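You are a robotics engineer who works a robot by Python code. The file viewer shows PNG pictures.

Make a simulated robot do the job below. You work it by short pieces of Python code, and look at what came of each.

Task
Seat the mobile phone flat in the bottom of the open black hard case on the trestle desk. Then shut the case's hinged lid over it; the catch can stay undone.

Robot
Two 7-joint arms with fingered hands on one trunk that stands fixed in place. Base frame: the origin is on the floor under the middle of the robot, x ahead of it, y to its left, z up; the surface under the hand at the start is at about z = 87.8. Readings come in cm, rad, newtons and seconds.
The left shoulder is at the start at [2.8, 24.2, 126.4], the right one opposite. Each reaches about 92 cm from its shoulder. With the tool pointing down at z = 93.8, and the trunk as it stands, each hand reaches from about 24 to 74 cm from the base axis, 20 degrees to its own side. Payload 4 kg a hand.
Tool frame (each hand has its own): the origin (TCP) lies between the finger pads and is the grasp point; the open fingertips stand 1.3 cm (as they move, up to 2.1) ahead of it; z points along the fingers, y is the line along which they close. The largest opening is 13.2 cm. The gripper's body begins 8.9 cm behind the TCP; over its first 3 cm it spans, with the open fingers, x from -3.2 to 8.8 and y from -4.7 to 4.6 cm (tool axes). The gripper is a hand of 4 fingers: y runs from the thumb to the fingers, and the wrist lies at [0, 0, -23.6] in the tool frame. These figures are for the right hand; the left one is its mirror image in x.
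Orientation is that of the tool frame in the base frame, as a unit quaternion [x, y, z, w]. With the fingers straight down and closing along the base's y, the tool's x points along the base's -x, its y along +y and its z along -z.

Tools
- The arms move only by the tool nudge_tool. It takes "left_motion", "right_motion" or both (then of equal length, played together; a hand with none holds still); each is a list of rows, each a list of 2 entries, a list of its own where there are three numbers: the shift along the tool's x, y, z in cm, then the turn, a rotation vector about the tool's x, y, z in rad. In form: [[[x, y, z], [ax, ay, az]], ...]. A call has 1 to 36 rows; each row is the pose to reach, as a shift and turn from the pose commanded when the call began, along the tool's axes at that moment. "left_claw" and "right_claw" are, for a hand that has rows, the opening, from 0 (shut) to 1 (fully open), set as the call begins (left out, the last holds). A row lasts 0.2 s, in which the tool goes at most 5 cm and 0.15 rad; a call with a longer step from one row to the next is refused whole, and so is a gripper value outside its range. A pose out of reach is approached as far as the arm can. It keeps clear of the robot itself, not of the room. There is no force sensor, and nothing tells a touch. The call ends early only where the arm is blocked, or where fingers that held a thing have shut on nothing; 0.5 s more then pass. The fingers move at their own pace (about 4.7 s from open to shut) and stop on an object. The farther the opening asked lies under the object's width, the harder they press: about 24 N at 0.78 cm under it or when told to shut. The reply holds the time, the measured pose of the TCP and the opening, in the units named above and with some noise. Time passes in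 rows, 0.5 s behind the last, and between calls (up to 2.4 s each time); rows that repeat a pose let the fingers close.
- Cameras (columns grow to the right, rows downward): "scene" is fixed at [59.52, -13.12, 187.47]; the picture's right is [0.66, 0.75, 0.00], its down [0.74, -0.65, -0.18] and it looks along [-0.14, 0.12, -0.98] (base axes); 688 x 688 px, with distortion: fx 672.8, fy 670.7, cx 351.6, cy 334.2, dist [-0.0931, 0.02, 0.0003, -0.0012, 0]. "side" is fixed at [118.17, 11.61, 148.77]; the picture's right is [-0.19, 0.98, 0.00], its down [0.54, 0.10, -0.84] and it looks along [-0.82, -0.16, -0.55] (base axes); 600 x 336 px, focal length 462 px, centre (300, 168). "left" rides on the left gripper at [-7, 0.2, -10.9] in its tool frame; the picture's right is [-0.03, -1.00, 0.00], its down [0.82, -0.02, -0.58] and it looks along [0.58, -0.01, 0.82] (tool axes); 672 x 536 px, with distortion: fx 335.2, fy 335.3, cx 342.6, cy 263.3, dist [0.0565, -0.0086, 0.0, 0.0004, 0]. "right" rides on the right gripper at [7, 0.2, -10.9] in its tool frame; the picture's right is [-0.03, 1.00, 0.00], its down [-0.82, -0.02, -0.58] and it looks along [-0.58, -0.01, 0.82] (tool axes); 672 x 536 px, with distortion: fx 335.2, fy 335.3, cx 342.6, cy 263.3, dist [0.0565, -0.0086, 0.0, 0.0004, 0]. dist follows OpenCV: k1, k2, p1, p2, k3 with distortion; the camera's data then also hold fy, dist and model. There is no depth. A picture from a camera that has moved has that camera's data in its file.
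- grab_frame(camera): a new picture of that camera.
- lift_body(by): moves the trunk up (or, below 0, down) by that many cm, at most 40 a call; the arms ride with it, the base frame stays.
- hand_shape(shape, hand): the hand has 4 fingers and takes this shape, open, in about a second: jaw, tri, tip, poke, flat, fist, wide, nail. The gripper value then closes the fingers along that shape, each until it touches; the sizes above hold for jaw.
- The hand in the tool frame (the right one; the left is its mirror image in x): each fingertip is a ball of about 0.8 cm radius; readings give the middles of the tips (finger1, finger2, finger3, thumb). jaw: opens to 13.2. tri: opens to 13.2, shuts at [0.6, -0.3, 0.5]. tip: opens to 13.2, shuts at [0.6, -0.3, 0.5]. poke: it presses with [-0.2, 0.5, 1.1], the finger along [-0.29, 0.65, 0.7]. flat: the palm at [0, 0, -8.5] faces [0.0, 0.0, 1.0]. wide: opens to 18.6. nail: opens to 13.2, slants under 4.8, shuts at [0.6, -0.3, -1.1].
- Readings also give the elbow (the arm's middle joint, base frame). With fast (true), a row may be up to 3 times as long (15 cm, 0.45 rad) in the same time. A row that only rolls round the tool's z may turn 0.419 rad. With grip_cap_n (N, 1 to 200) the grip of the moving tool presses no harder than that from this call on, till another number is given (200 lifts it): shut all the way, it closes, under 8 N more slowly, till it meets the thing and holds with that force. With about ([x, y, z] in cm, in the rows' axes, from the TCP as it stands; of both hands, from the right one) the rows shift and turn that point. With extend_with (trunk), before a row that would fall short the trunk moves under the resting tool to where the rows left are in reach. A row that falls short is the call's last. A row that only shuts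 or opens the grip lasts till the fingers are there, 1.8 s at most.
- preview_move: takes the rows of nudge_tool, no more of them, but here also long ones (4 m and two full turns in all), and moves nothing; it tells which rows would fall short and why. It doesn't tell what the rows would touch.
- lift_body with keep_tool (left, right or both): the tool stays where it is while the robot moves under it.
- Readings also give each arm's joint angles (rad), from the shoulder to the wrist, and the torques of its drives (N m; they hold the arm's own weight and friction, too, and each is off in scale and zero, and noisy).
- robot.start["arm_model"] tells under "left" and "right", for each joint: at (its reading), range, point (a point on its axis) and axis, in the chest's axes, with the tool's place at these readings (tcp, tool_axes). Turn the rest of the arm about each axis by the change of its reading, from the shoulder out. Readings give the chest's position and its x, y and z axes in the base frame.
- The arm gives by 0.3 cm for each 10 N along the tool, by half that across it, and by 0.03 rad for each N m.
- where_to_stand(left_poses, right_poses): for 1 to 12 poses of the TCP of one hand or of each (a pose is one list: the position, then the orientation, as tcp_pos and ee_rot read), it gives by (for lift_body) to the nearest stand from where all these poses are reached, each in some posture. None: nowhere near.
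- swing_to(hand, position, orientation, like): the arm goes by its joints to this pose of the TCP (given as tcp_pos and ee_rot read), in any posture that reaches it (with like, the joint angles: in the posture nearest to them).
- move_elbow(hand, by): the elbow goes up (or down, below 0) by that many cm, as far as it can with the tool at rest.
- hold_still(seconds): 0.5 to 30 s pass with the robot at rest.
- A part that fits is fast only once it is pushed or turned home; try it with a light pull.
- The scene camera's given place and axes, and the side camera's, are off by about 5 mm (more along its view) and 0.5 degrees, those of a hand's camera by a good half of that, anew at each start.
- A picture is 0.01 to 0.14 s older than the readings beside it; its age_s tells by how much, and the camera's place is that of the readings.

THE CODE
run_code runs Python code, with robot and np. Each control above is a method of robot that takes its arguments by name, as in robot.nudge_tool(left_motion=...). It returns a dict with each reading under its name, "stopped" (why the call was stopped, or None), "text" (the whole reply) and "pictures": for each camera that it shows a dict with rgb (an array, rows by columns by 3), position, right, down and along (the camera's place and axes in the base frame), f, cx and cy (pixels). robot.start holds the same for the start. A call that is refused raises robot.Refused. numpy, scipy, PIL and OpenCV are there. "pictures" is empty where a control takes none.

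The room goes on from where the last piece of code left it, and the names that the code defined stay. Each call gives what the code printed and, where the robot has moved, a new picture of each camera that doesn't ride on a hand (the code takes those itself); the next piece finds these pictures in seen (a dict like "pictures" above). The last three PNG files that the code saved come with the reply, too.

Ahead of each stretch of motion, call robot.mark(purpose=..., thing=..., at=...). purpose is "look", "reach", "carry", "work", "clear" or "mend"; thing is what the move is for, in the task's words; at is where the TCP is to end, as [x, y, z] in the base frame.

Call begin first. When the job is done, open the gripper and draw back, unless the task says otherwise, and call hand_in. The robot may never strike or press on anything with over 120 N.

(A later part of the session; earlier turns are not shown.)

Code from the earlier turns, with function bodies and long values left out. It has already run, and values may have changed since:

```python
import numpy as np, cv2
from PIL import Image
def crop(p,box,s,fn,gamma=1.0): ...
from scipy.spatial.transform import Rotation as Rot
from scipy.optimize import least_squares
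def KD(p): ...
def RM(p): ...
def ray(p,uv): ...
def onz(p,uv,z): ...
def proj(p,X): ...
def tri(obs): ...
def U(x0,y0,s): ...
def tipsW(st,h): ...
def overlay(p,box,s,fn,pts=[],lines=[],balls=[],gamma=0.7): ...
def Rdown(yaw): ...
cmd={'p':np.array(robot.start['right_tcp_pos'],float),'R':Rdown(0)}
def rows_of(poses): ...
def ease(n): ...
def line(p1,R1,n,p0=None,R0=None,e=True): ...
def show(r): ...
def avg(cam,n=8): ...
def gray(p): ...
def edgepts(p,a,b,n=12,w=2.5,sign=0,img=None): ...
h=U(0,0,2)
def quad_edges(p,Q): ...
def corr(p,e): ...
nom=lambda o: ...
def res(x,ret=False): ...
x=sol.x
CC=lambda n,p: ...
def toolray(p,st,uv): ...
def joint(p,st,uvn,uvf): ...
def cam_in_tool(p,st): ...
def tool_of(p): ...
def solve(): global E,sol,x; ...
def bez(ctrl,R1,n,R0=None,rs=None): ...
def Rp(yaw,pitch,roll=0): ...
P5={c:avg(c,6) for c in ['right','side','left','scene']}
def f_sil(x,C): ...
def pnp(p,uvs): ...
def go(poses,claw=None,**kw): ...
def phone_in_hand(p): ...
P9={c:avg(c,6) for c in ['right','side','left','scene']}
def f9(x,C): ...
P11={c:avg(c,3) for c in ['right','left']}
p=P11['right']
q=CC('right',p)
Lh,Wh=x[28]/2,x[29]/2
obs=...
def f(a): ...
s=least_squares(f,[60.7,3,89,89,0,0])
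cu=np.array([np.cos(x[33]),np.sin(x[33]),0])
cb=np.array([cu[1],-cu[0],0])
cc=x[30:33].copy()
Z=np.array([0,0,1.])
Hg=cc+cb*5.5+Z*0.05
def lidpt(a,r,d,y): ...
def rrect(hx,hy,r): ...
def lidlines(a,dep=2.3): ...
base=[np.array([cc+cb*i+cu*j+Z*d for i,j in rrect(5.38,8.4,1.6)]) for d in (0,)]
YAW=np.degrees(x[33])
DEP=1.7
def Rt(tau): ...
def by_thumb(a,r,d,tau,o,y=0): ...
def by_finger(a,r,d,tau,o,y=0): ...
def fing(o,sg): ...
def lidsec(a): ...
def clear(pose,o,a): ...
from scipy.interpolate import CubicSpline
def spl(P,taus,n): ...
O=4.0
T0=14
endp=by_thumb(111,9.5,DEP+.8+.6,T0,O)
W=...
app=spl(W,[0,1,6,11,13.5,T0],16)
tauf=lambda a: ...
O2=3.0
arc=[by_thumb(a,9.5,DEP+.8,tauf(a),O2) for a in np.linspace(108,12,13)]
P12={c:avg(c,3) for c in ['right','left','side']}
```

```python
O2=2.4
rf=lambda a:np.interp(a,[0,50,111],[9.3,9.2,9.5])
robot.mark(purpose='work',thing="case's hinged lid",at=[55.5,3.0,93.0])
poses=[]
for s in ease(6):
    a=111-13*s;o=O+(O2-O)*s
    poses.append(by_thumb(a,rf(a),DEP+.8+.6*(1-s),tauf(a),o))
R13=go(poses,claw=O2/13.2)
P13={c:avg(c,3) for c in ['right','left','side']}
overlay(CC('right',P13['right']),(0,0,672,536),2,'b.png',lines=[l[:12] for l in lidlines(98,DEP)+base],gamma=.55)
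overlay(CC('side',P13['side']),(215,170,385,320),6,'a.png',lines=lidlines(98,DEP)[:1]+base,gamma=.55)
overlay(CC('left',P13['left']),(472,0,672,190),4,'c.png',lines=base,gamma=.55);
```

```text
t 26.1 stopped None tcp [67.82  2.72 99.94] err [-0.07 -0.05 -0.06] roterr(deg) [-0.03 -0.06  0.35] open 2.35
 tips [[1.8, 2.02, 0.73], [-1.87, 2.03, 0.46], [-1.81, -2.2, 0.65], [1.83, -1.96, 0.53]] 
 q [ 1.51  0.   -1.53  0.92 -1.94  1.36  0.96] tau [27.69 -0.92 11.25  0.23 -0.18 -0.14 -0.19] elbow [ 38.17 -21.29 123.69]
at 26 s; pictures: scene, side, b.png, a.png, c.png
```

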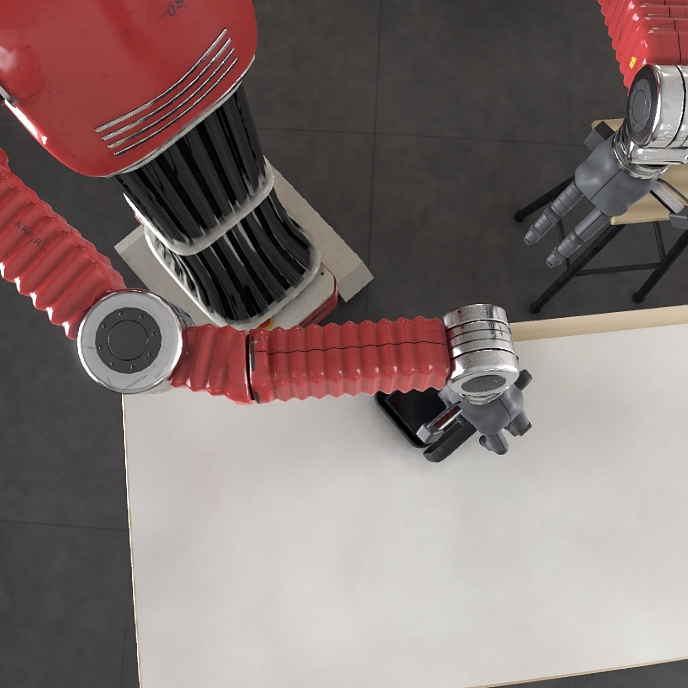

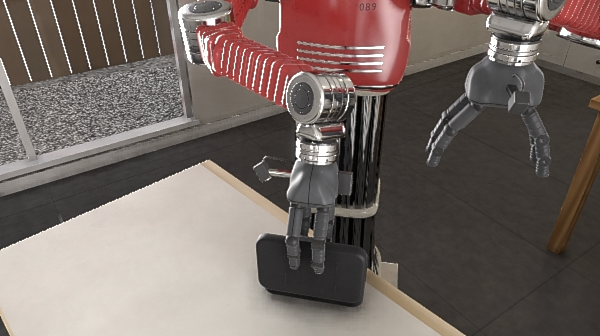

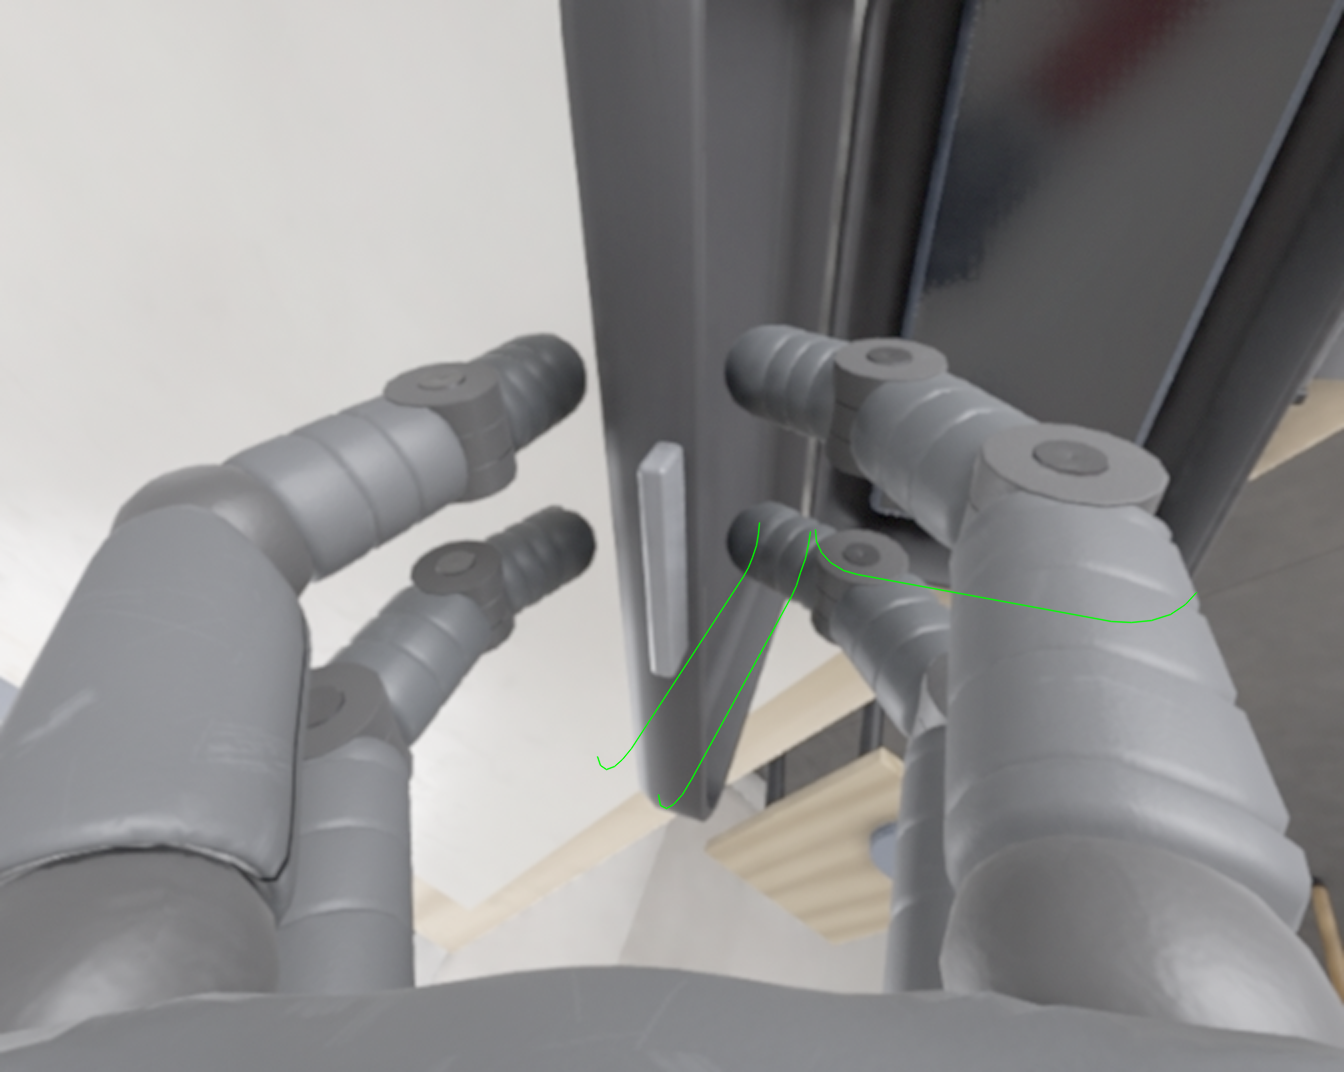

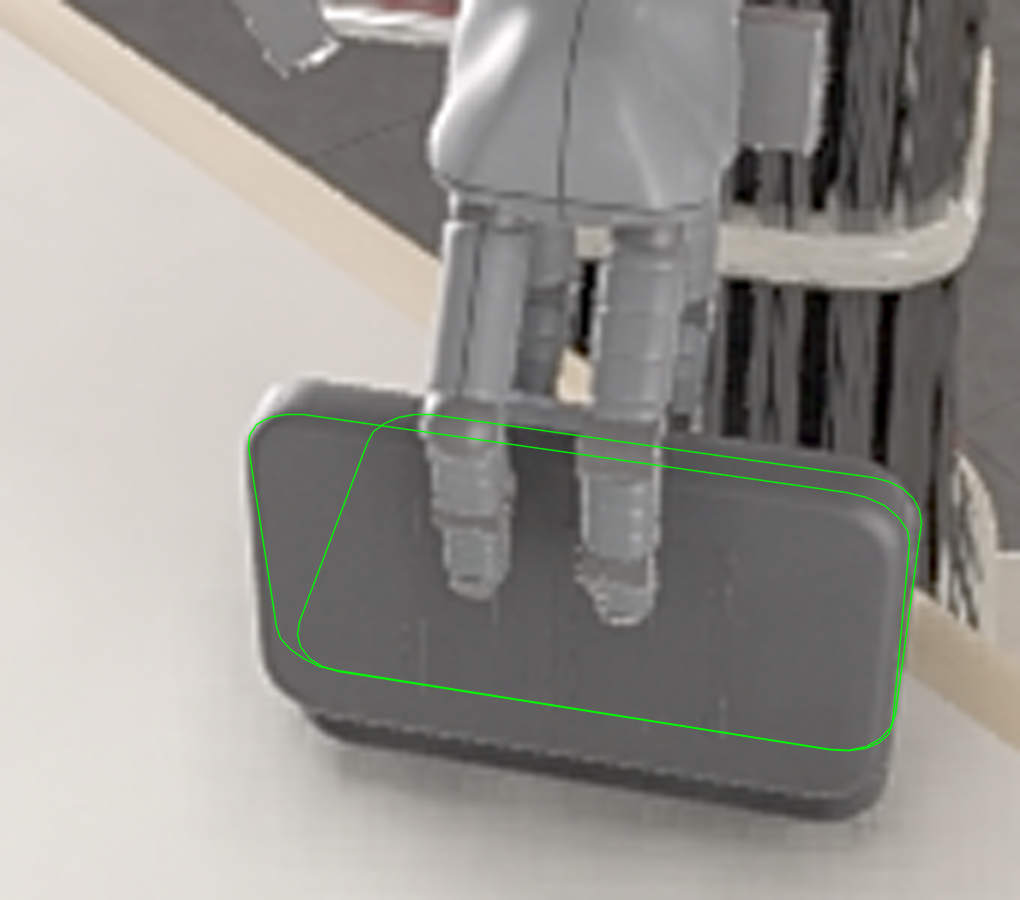

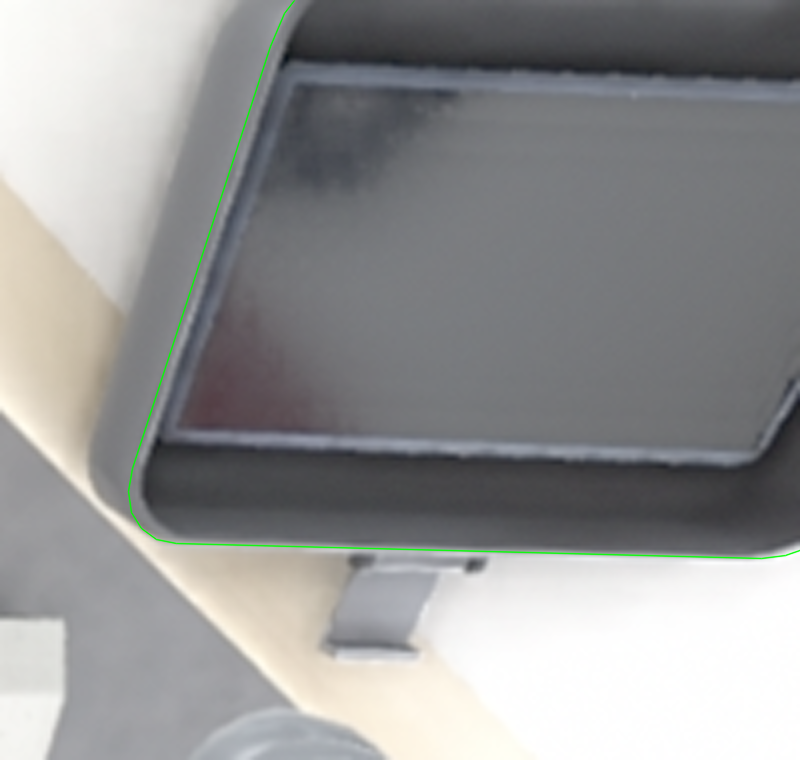

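```python
P13b={c:avg(c,3) for c in ['right']}
def lidangle(p,uv,r=11.0,d=0.0):
    o,dd=ray(CC('right',p),uv);best=None
    n=np.cross(dd,cu);n/=np.linalg.norm(n)
    As=np.arange(-10,120,0.1);e=[abs((lidpt(a,r,d,0)-o)@n) for a in As];return As[int(np.argmin(e))]
print(lidangle(P12['right'],h(513,5),10.7),lidangle(P13['right'],h(706,5),10.7))
print(np.abs(P13b['right']['rgb']-P13['right']['rgb']).mean())
overlay(CC('right',P13b['right']),(0,0,672,536),1,'b.png',lines=[l[:12] for l in lidlines(91,DEP)+base],gamma=.55);print(R13['text'])
```

```text
111.39999999999957 92.19999999999963
3.3722051942667615
t: 26.1
left_tcp_pos: [56.9, 26.74, 113.5]
left_ee_rot: [0.0, 1.0, 0.0, -0.001]
left_opening: 13.19
left_shape: jaw
left_fingertips: [[-1.83, 7.37, 0.48], [1.86, 7.44, 0.53], [1.77, -7.39, 0.55], [-1.77, -7.38, 0.48]]
left_joint angles: [1.604, 0.712, -1.271, 1.442, -1.607, 1.871, -0.845]
left_joint torques: [21.94, -0.33, 5.07, 0.76, -0.02, -0.07, 0.01]
left_elbow: [31.48, 45.62, 127.83]
right_tcp_pos: [67.82, 2.72, 99.94]
right_ee_rot: [-0.693, 0.703, -0.114, 0.112]
right_opening: 2.35
right_shape: jaw
right_fingertips: [[1.8, 2.02, 0.73], [-1.87, 2.03, 0.46], [-1.81, -2.2, 0.65], [1.83, -1.96, 0.53]]
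right_joint angles: [1.506, 0.0, -1.527, 0.92, -1.936, 1.36, 0.965]
right_joint torques: [27.69, -0.92, 11.25, 0.23, -0.18, -0.14, -0.19]
right_elbow: [38.17, -21.29, 123.69]
right joints allow a turn about the tool's z of: [2.094, -4.014]
trunk travel left (down, up): [-49.5, 26.1]
chest position: [0.91, 0.07, 126.86]
chest axes: [[0.9995, 0.0, -0.0306], [0.0, 1.0, -0.0002], [0.0306, 0.0002, 0.9995]]
at 26 s; pictures: b.png
```

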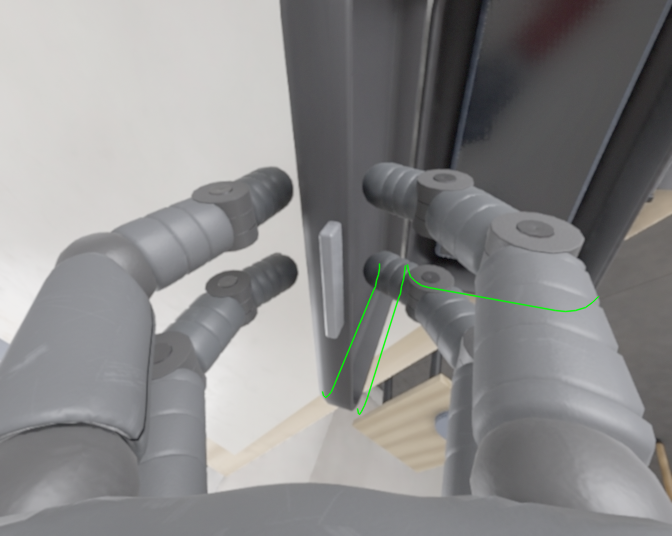

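```python
poses=[by_thumb(a,rf(a),DEP+.8,tauf(a),O2) for a in 98-76*ease(14)]
R14=go(poses)
P14={c:avg(c,3) for c in ['right','left','side']}
overlay(CC('right',P14['right']),(0,0,672,536),2,'b.png',lines=[l[:12] for l in lidlines(22,DEP)+base],gamma=.55)
overlay(CC('side',P14['side']),(215,170,385,320),6,'a.png',lines=lidlines(22,DEP)[:1]+base,gamma=.55)
overlay(CC('left',P14['left']),(472,0,672,240),4,'c.png',lines=base,gamma=.55);
```

```text
t 29.2 stopped None tcp [56.77  3.08 95.69] err [-0.06  0.09 -0.07] roterr(deg) [ 0.22 -0.04  0.11] open 2.36
 tips [[1.77, 1.97, 0.53], [-1.87, 2.03, 0.46], [-1.77, -2.15, 0.5], [1.83, -1.96, 0.53]] 
 q [ 1.41  0.2  -1.8   1.77 -2.68  1.47  1.78] tau [21.58  0.45 12.2   2.23 -0.98  0.22 -0.06] elbow [ 37.22 -28.49 119.02]
at 29 s; pictures: scene, side, b.png, a.png, c.png
```

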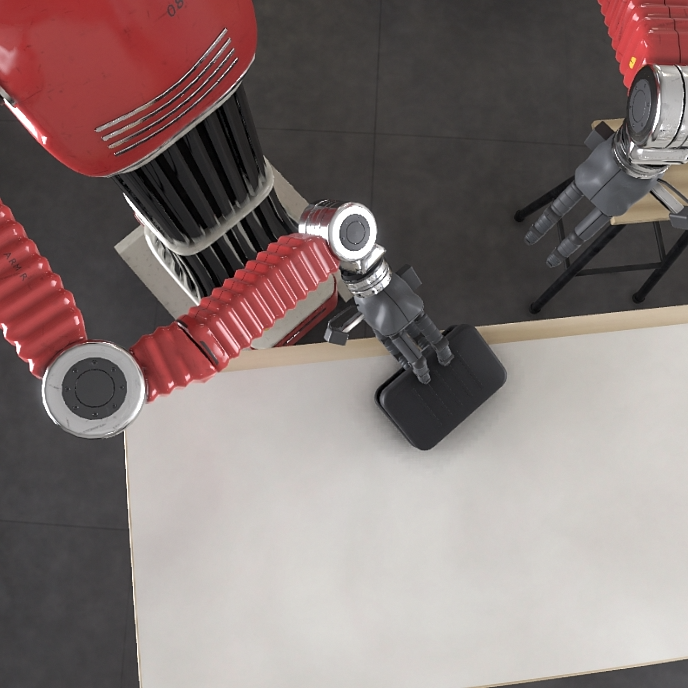

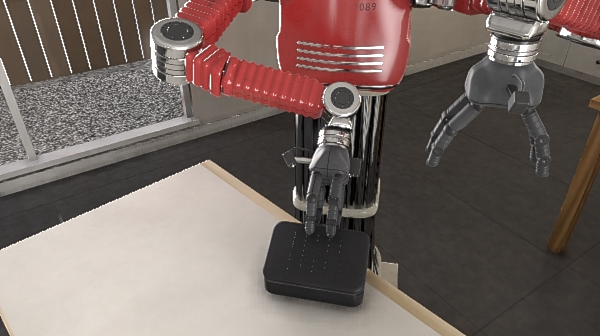

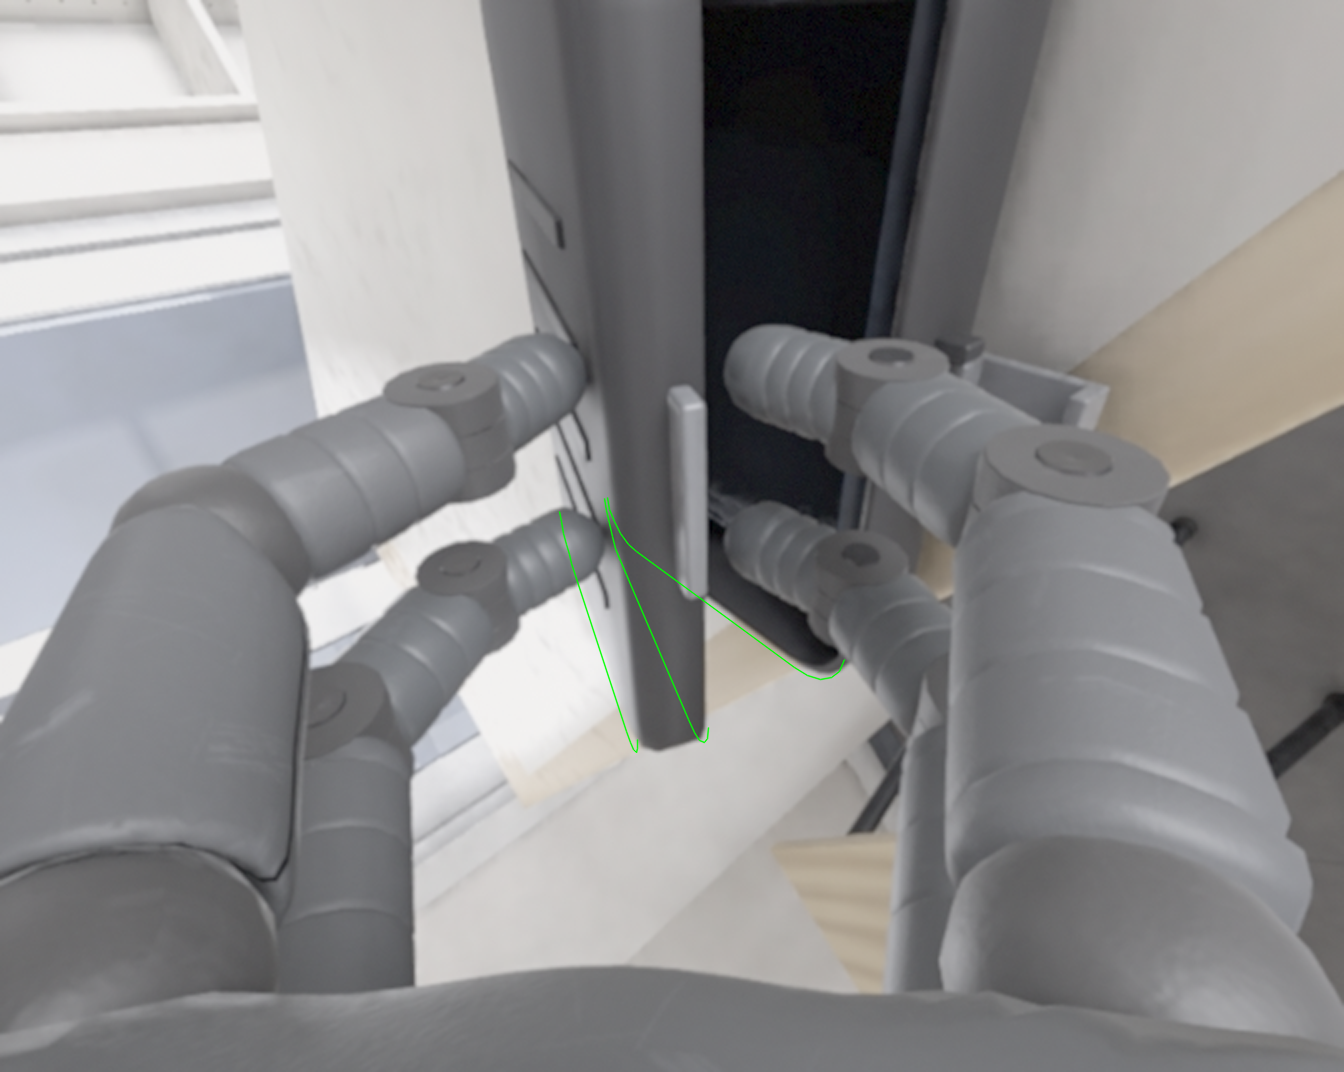

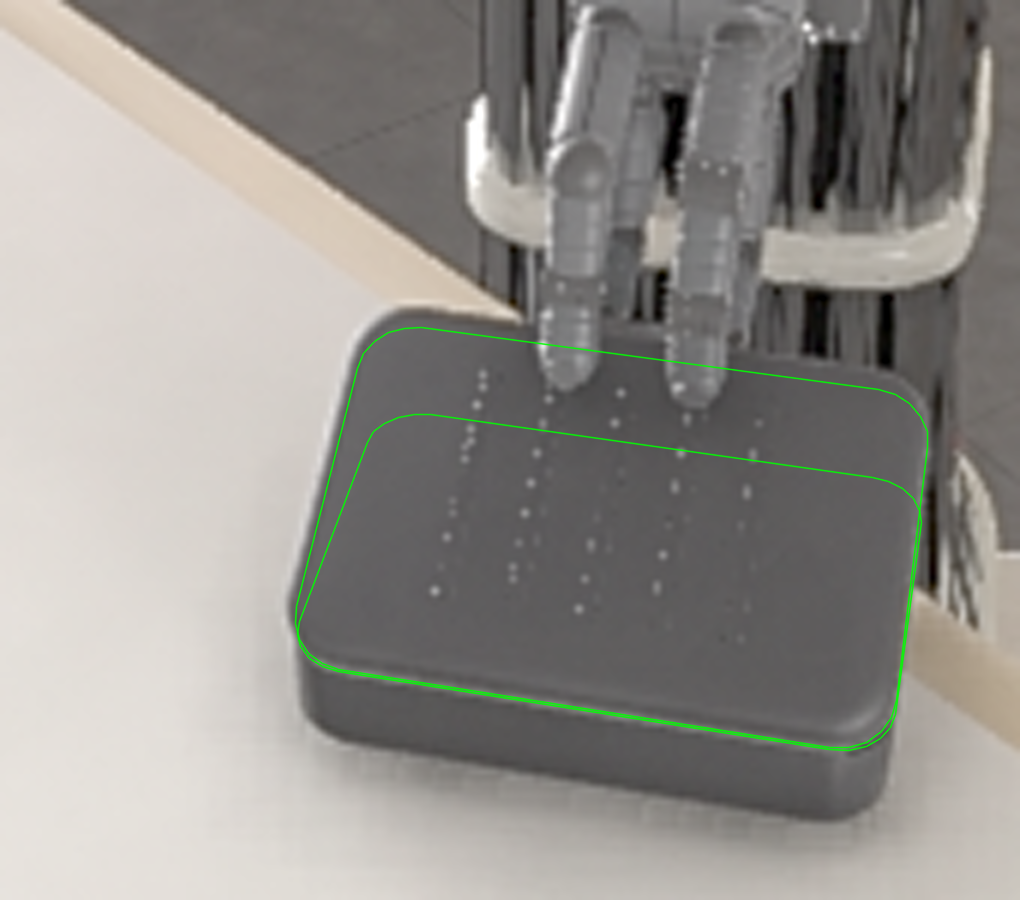

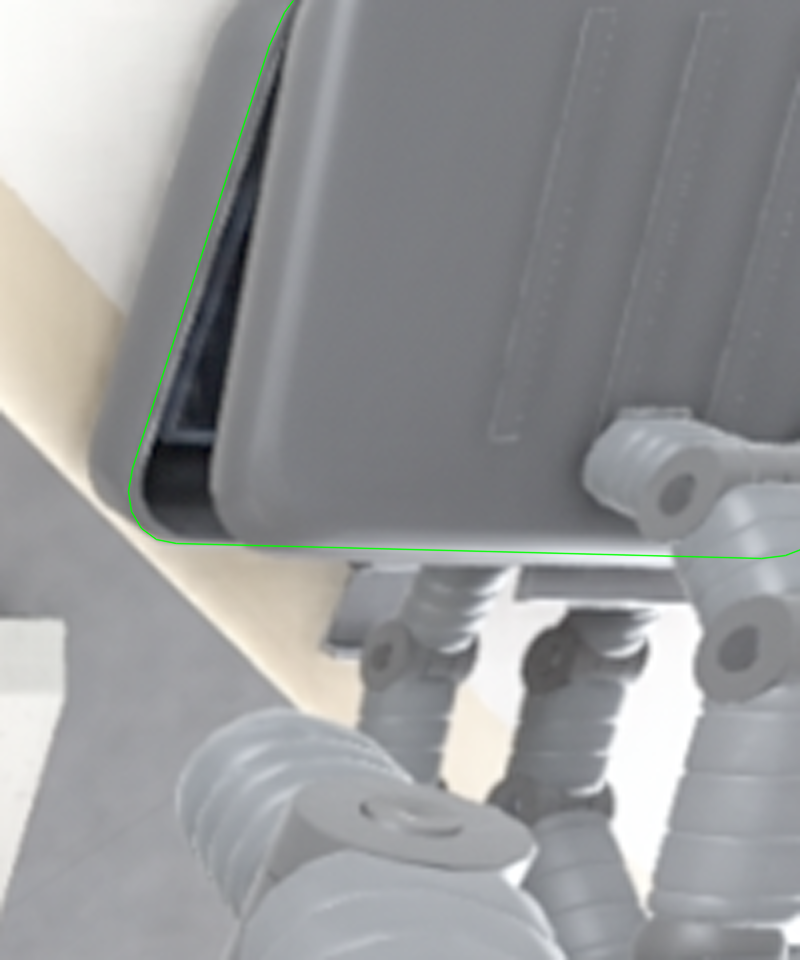

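```python
n=11;t=np.arange(1,n+1)/n;sm=lambda t:np.clip(t,0,1)**2*(3-2*np.clip(t,0,1))
As=22-22.9*sm(t**1.15);Ts=tauf(22)+(20-tauf(22))*sm(t/0.8);Rs_=rf(22)+(9.5-rf(22))*sm(t/0.6)
poses=[by_thumb(a,r,DEP+.8,ta,O2) for a,r,ta in zip(As,Rs_,Ts)]
wall=np.array([lidpt(0,10.9,d,0) for d in np.linspace(-3,0.1,20)]+[lidpt(0,r,-1.2,0) for r in np.linspace(10.9,14.2,20)])
def cw(ps):
    D=(ps[0]+ps[1].apply(fing(O2,1)))[:,None]-wall[None];D=D-(D@cu)[...,None]*cu;return round(np.linalg.norm(D,axis=2).min()-.85,2)
cl=[(clear(ps,O2,max(a,0))[1],cw(ps)) for a,ps in zip(As,poses)];print(np.array(cl).T)
if np.min(cl)>0.45:
    robot.mark(purpose='work',thing="case's hinged lid",at=[float(v) for v in poses[-1][0]])
    R15=go(poses)
    P15={c:avg(c,3) for c in ['right','left','side']}
    crop(P15['right'],(0,0,672,536),2,'b.png',0.55);crop(P15['side'],(235,200,385,320),6,'a.png',0.6);crop(P15['left'],(472,0,672,200),4,'c.png',0.6)
```

```text
[[ 0.41  0.31  0.13 -0.06  0.04  0.36  0.65  0.84  0.97  1.03  1.04]
 [ 1.83  1.85  1.83  1.84  1.87  1.91  1.91  1.87  1.75  1.45  1.33]]
at 29 s; pictures: none, as the robot has not moved
```

```python
O3=3.6;Os=O2+(O3-O2)*sm(t/0.4)
poses=[by_thumb(a,r,DEP+.8,ta,o) for a,r,ta,o in zip(As,Rs_,Ts,Os)]
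def cw(ps,o):
    D=(ps[0]+ps[1].apply(fing(o,1)))[:,None]-wall[None];D=D-(D@cu)[...,None]*cu;return round(np.linalg.norm(D,axis=2).min()-.85,2)
Oa=np.minimum(O3,O2+0.56*np.arange(1,n+1))
cl=[(clear(ps,o,max(a,0))[1],cw(ps,o)) for a,ps,o in zip(As,poses,Oa)];print(np.array(cl).T)
if np.min(cl)>0.45:
    robot.mark(purpose='work',thing="case's hinged lid",at=[float(v) for v in poses[-1][0]])
    R15=go(poses,claw=O3/13.2)
    P15={c:avg(c,3) for c in ['right','left','side']}
    crop(P15['right'],(0,0,672,536),2,'b.png',0.55);crop(P15['side'],(235,200,385,320),6,'a.png',0.6);crop(P15['left'],(472,0,672,200),4,'c.png',0.6)
```

```text
[[0.74 1.06 1.09 1.12 1.2  1.42 1.68 1.92 2.03 2.1  2.12]
 [1.57 1.28 1.34 1.62 1.97 2.2  2.   1.71 1.34 1.05 0.94]]
t 31.6 stopped None tcp [53.81  3.11 93.18] err [-0.19  0.06  0.09] roterr(deg) [-0.07 -0.28  0.17] open 3.57
 tips [[1.78, 2.62, 0.55], [-1.77, 2.63, 0.48], [-1.75, -2.58, 0.46], [1.83, -2.56, 0.42]] 
 q [ 1.4   0.2  -1.64  1.59 -2.13  1.42  1.47] tau [21.55 -0.37 12.02  2.35 -0.2  -0.13 -0.11] elbow [ 37.23 -28.22 119.59]
at 32 s; pictures: scene, side, b.png, a.png, c.png
```

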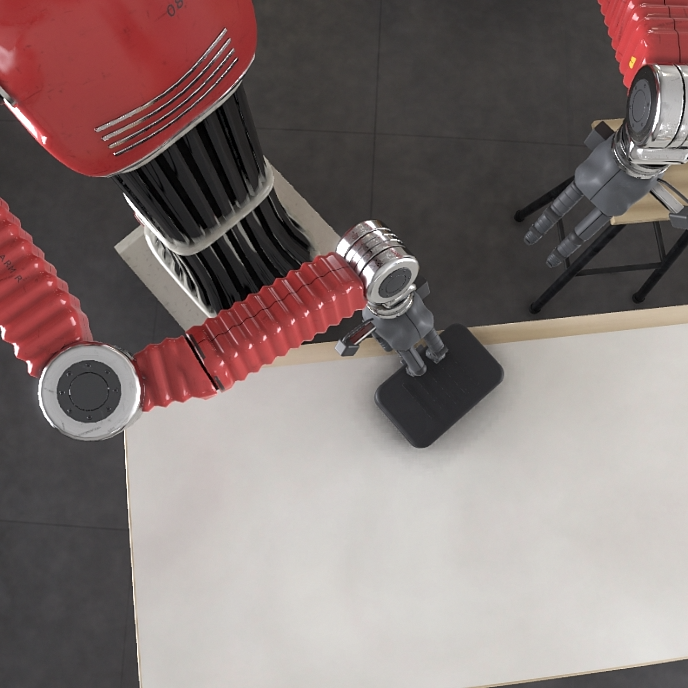

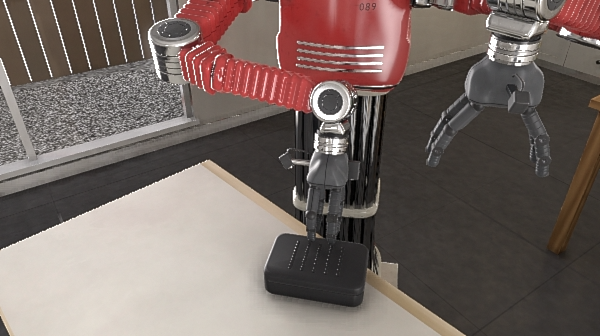

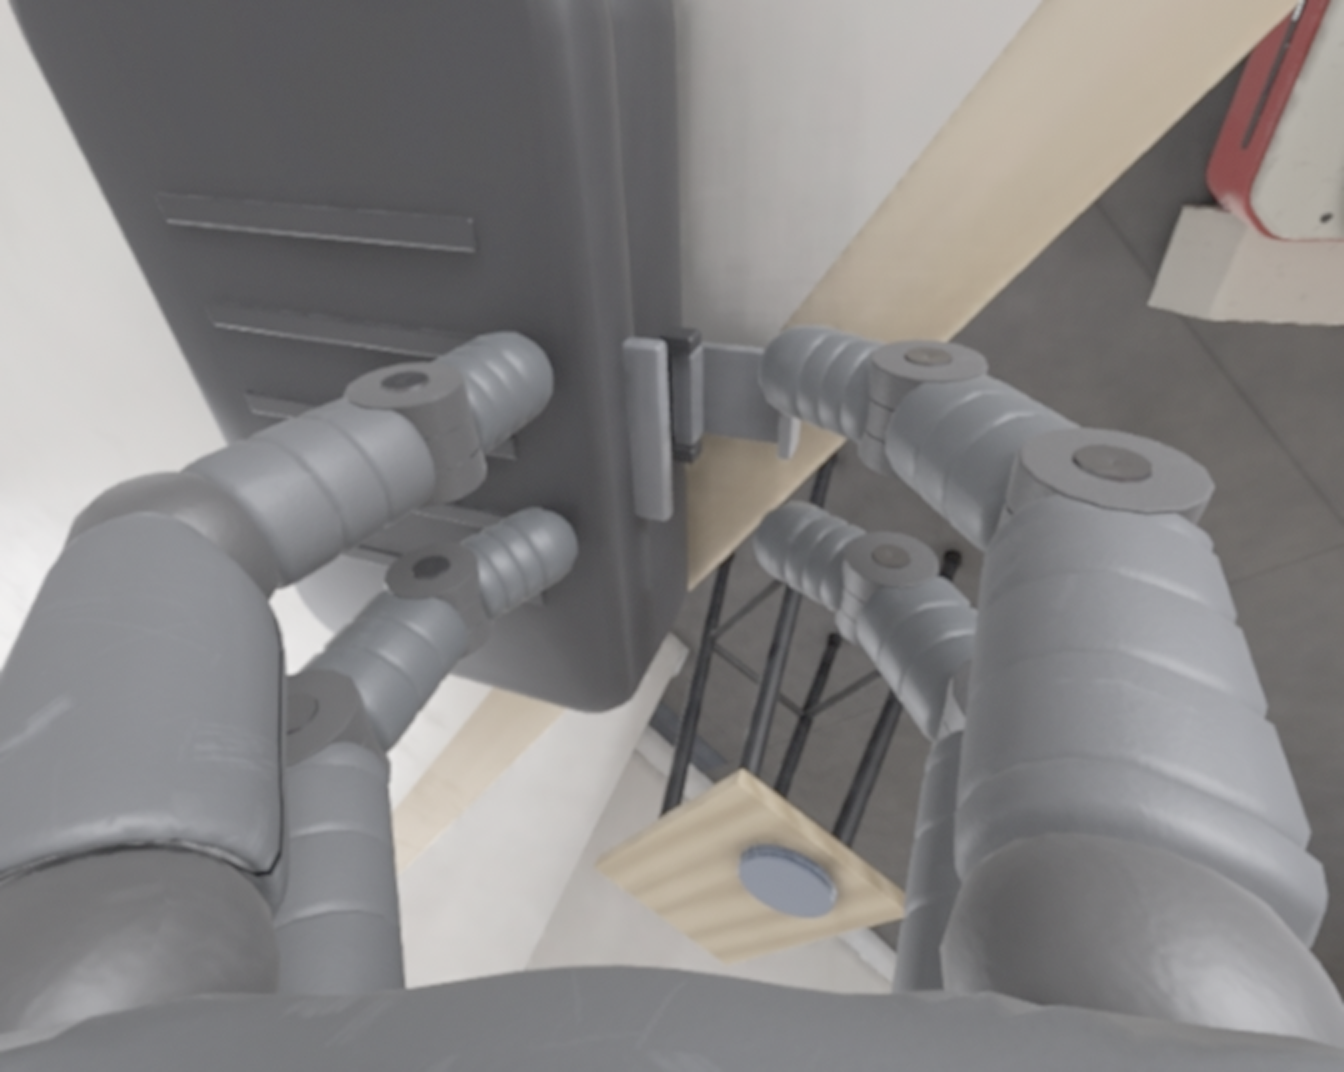

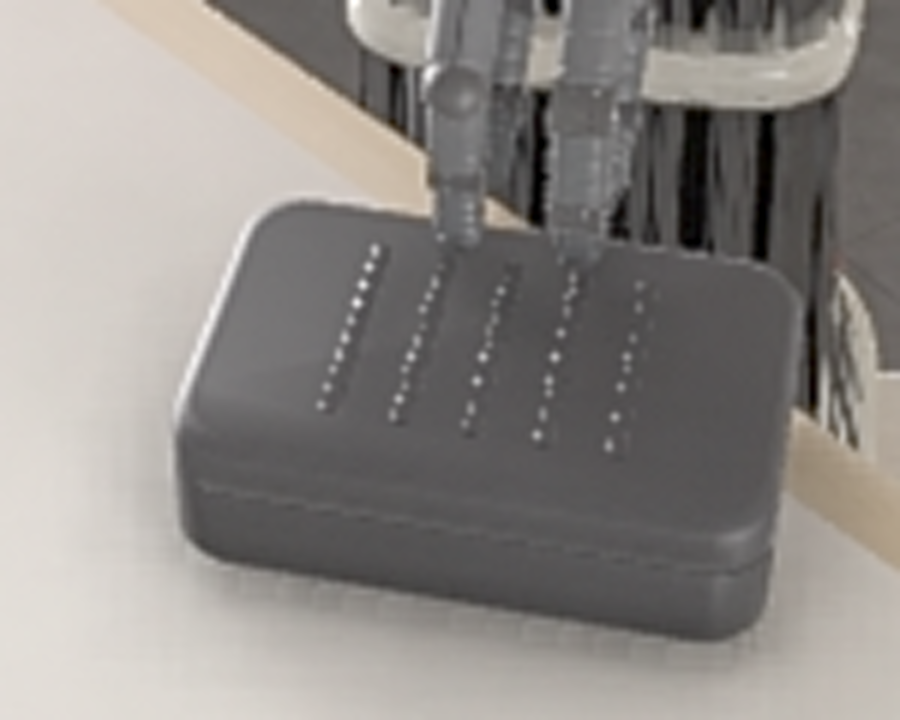

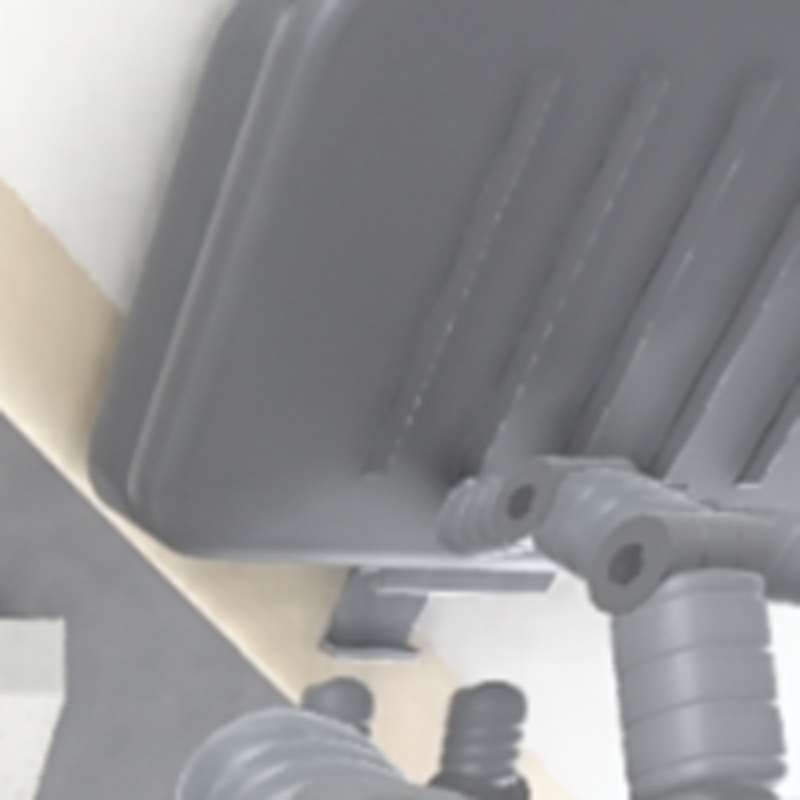

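```python
robot.mark(purpose='clear',thing="case's hinged lid",at=[46.0,-9.0,108.0])
R16=go(bez([cmd['p'],cmd['p']+[-2,0,8],[46,-9,108]],Rt(20),14),claw=1.0,grip_cap_n=200)
P16={c:avg(c,4) for c in ['right','left','side','scene']}
crop(P16['right'],(0,0,672,536),2,'b.png',0.5)
a=overlay(CC('side',P16['side']),(245,215,385,320),6,None,gamma=.55);b=overlay(CC('side',P16['side']),(245,215,385,320),6,None,lines=lidlines(0,DEP),gamma=.55)
Image.fromarray(np.vstack([a,b])).save('a.png');crop(P16['left'],(472,0,672,200),4,'c.png',0.6)
```

```text
t 34.8 stopped None tcp [ 45.85  -9.17 107.95] err [-0.15 -0.17 -0.05] roterr(deg) [ 0.01 -0.2   0.19] open 13.15
 tips [[1.87, 7.36, 0.48], [-1.84, 7.36, 0.53], [-1.81, -7.37, 0.49], [1.81, -7.44, 0.62]] 
 q [ 1.61  0.59 -1.48  2.14 -1.87  1.65  1.54] tau [20.84  0.72 12.06 -0.69 -0.19  0.08 -0.19] elbow [ 33.73 -41.5  127.55]
at 35 s; pictures: scene, side, b.png, a.png, c.png
```

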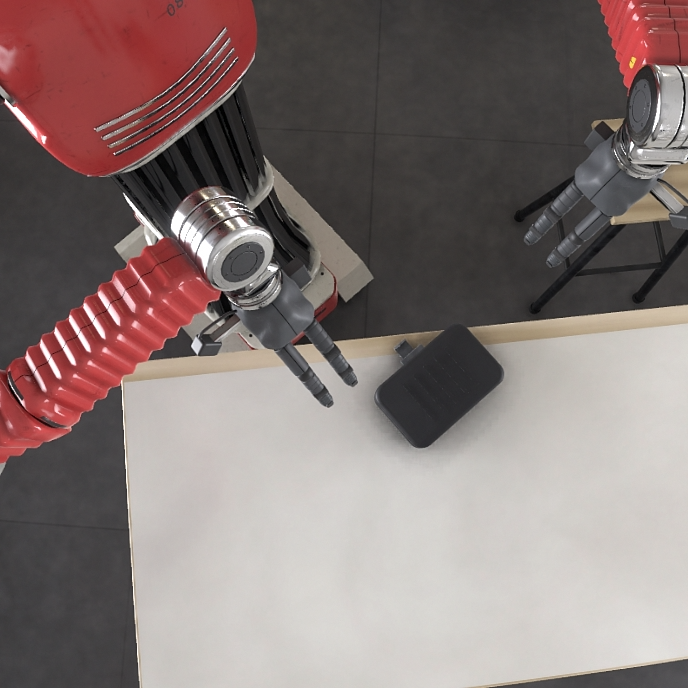

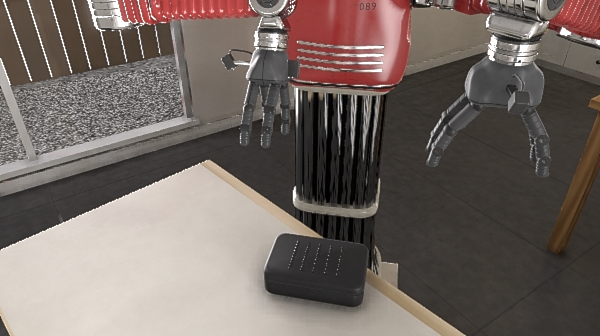

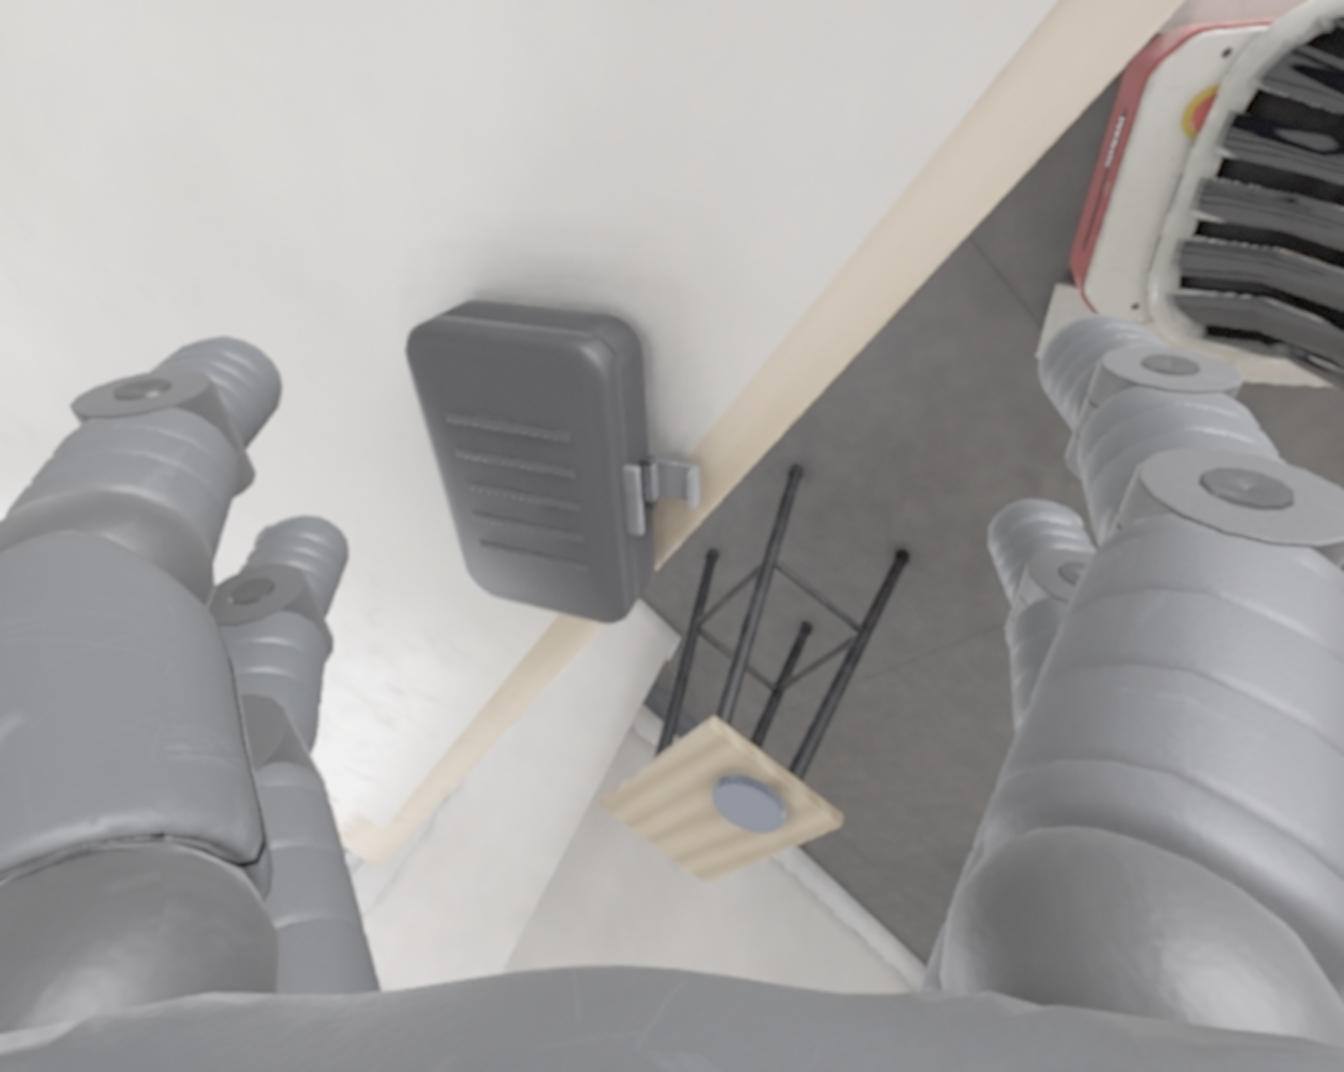

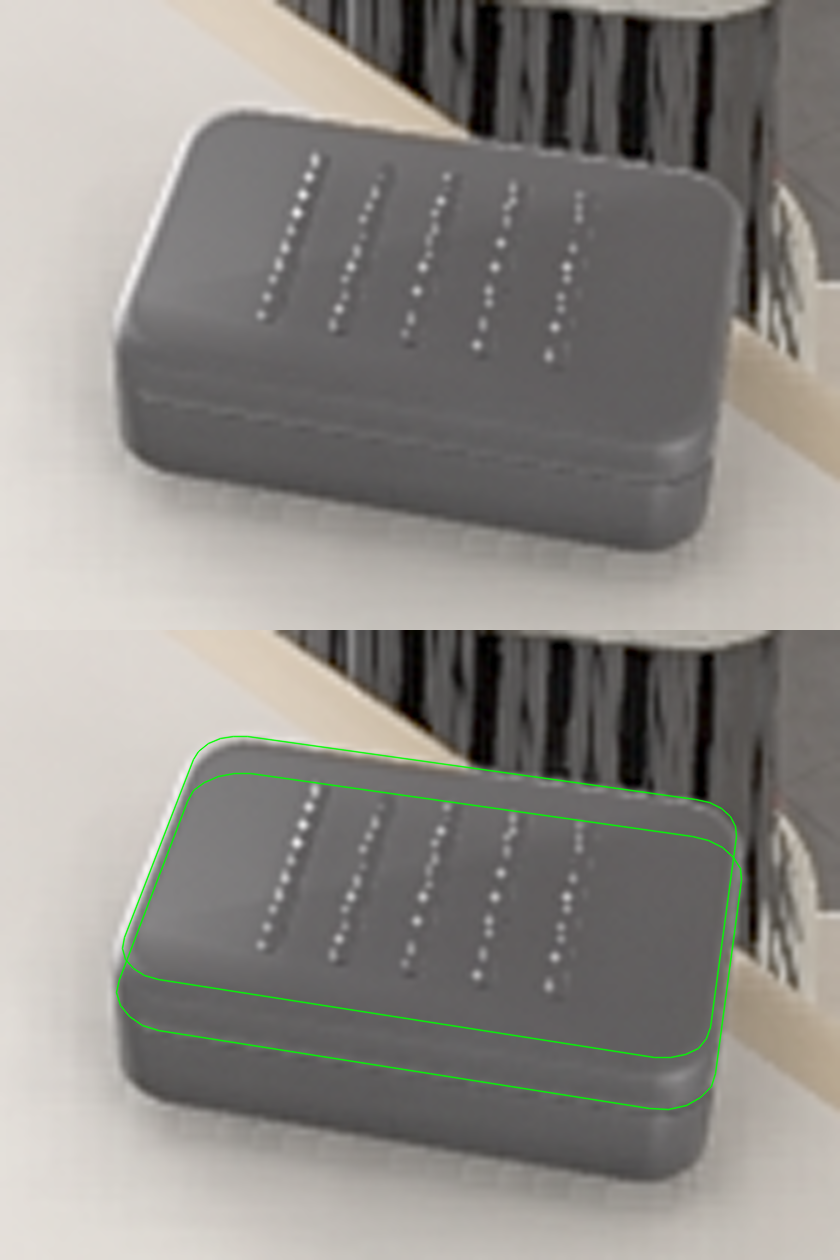

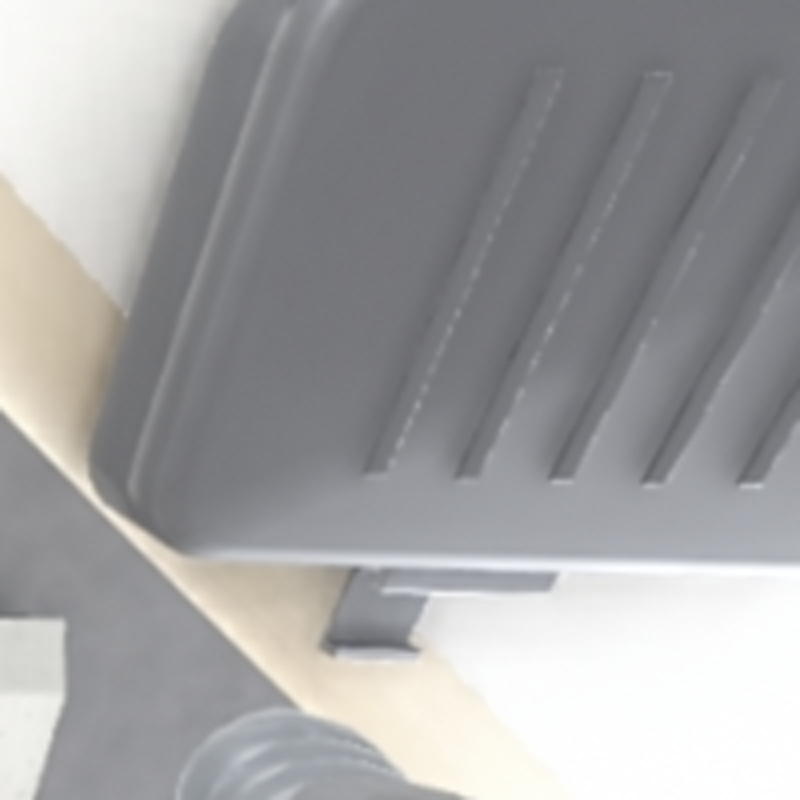

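Request:
hand_in()

```text
Handed in.
```

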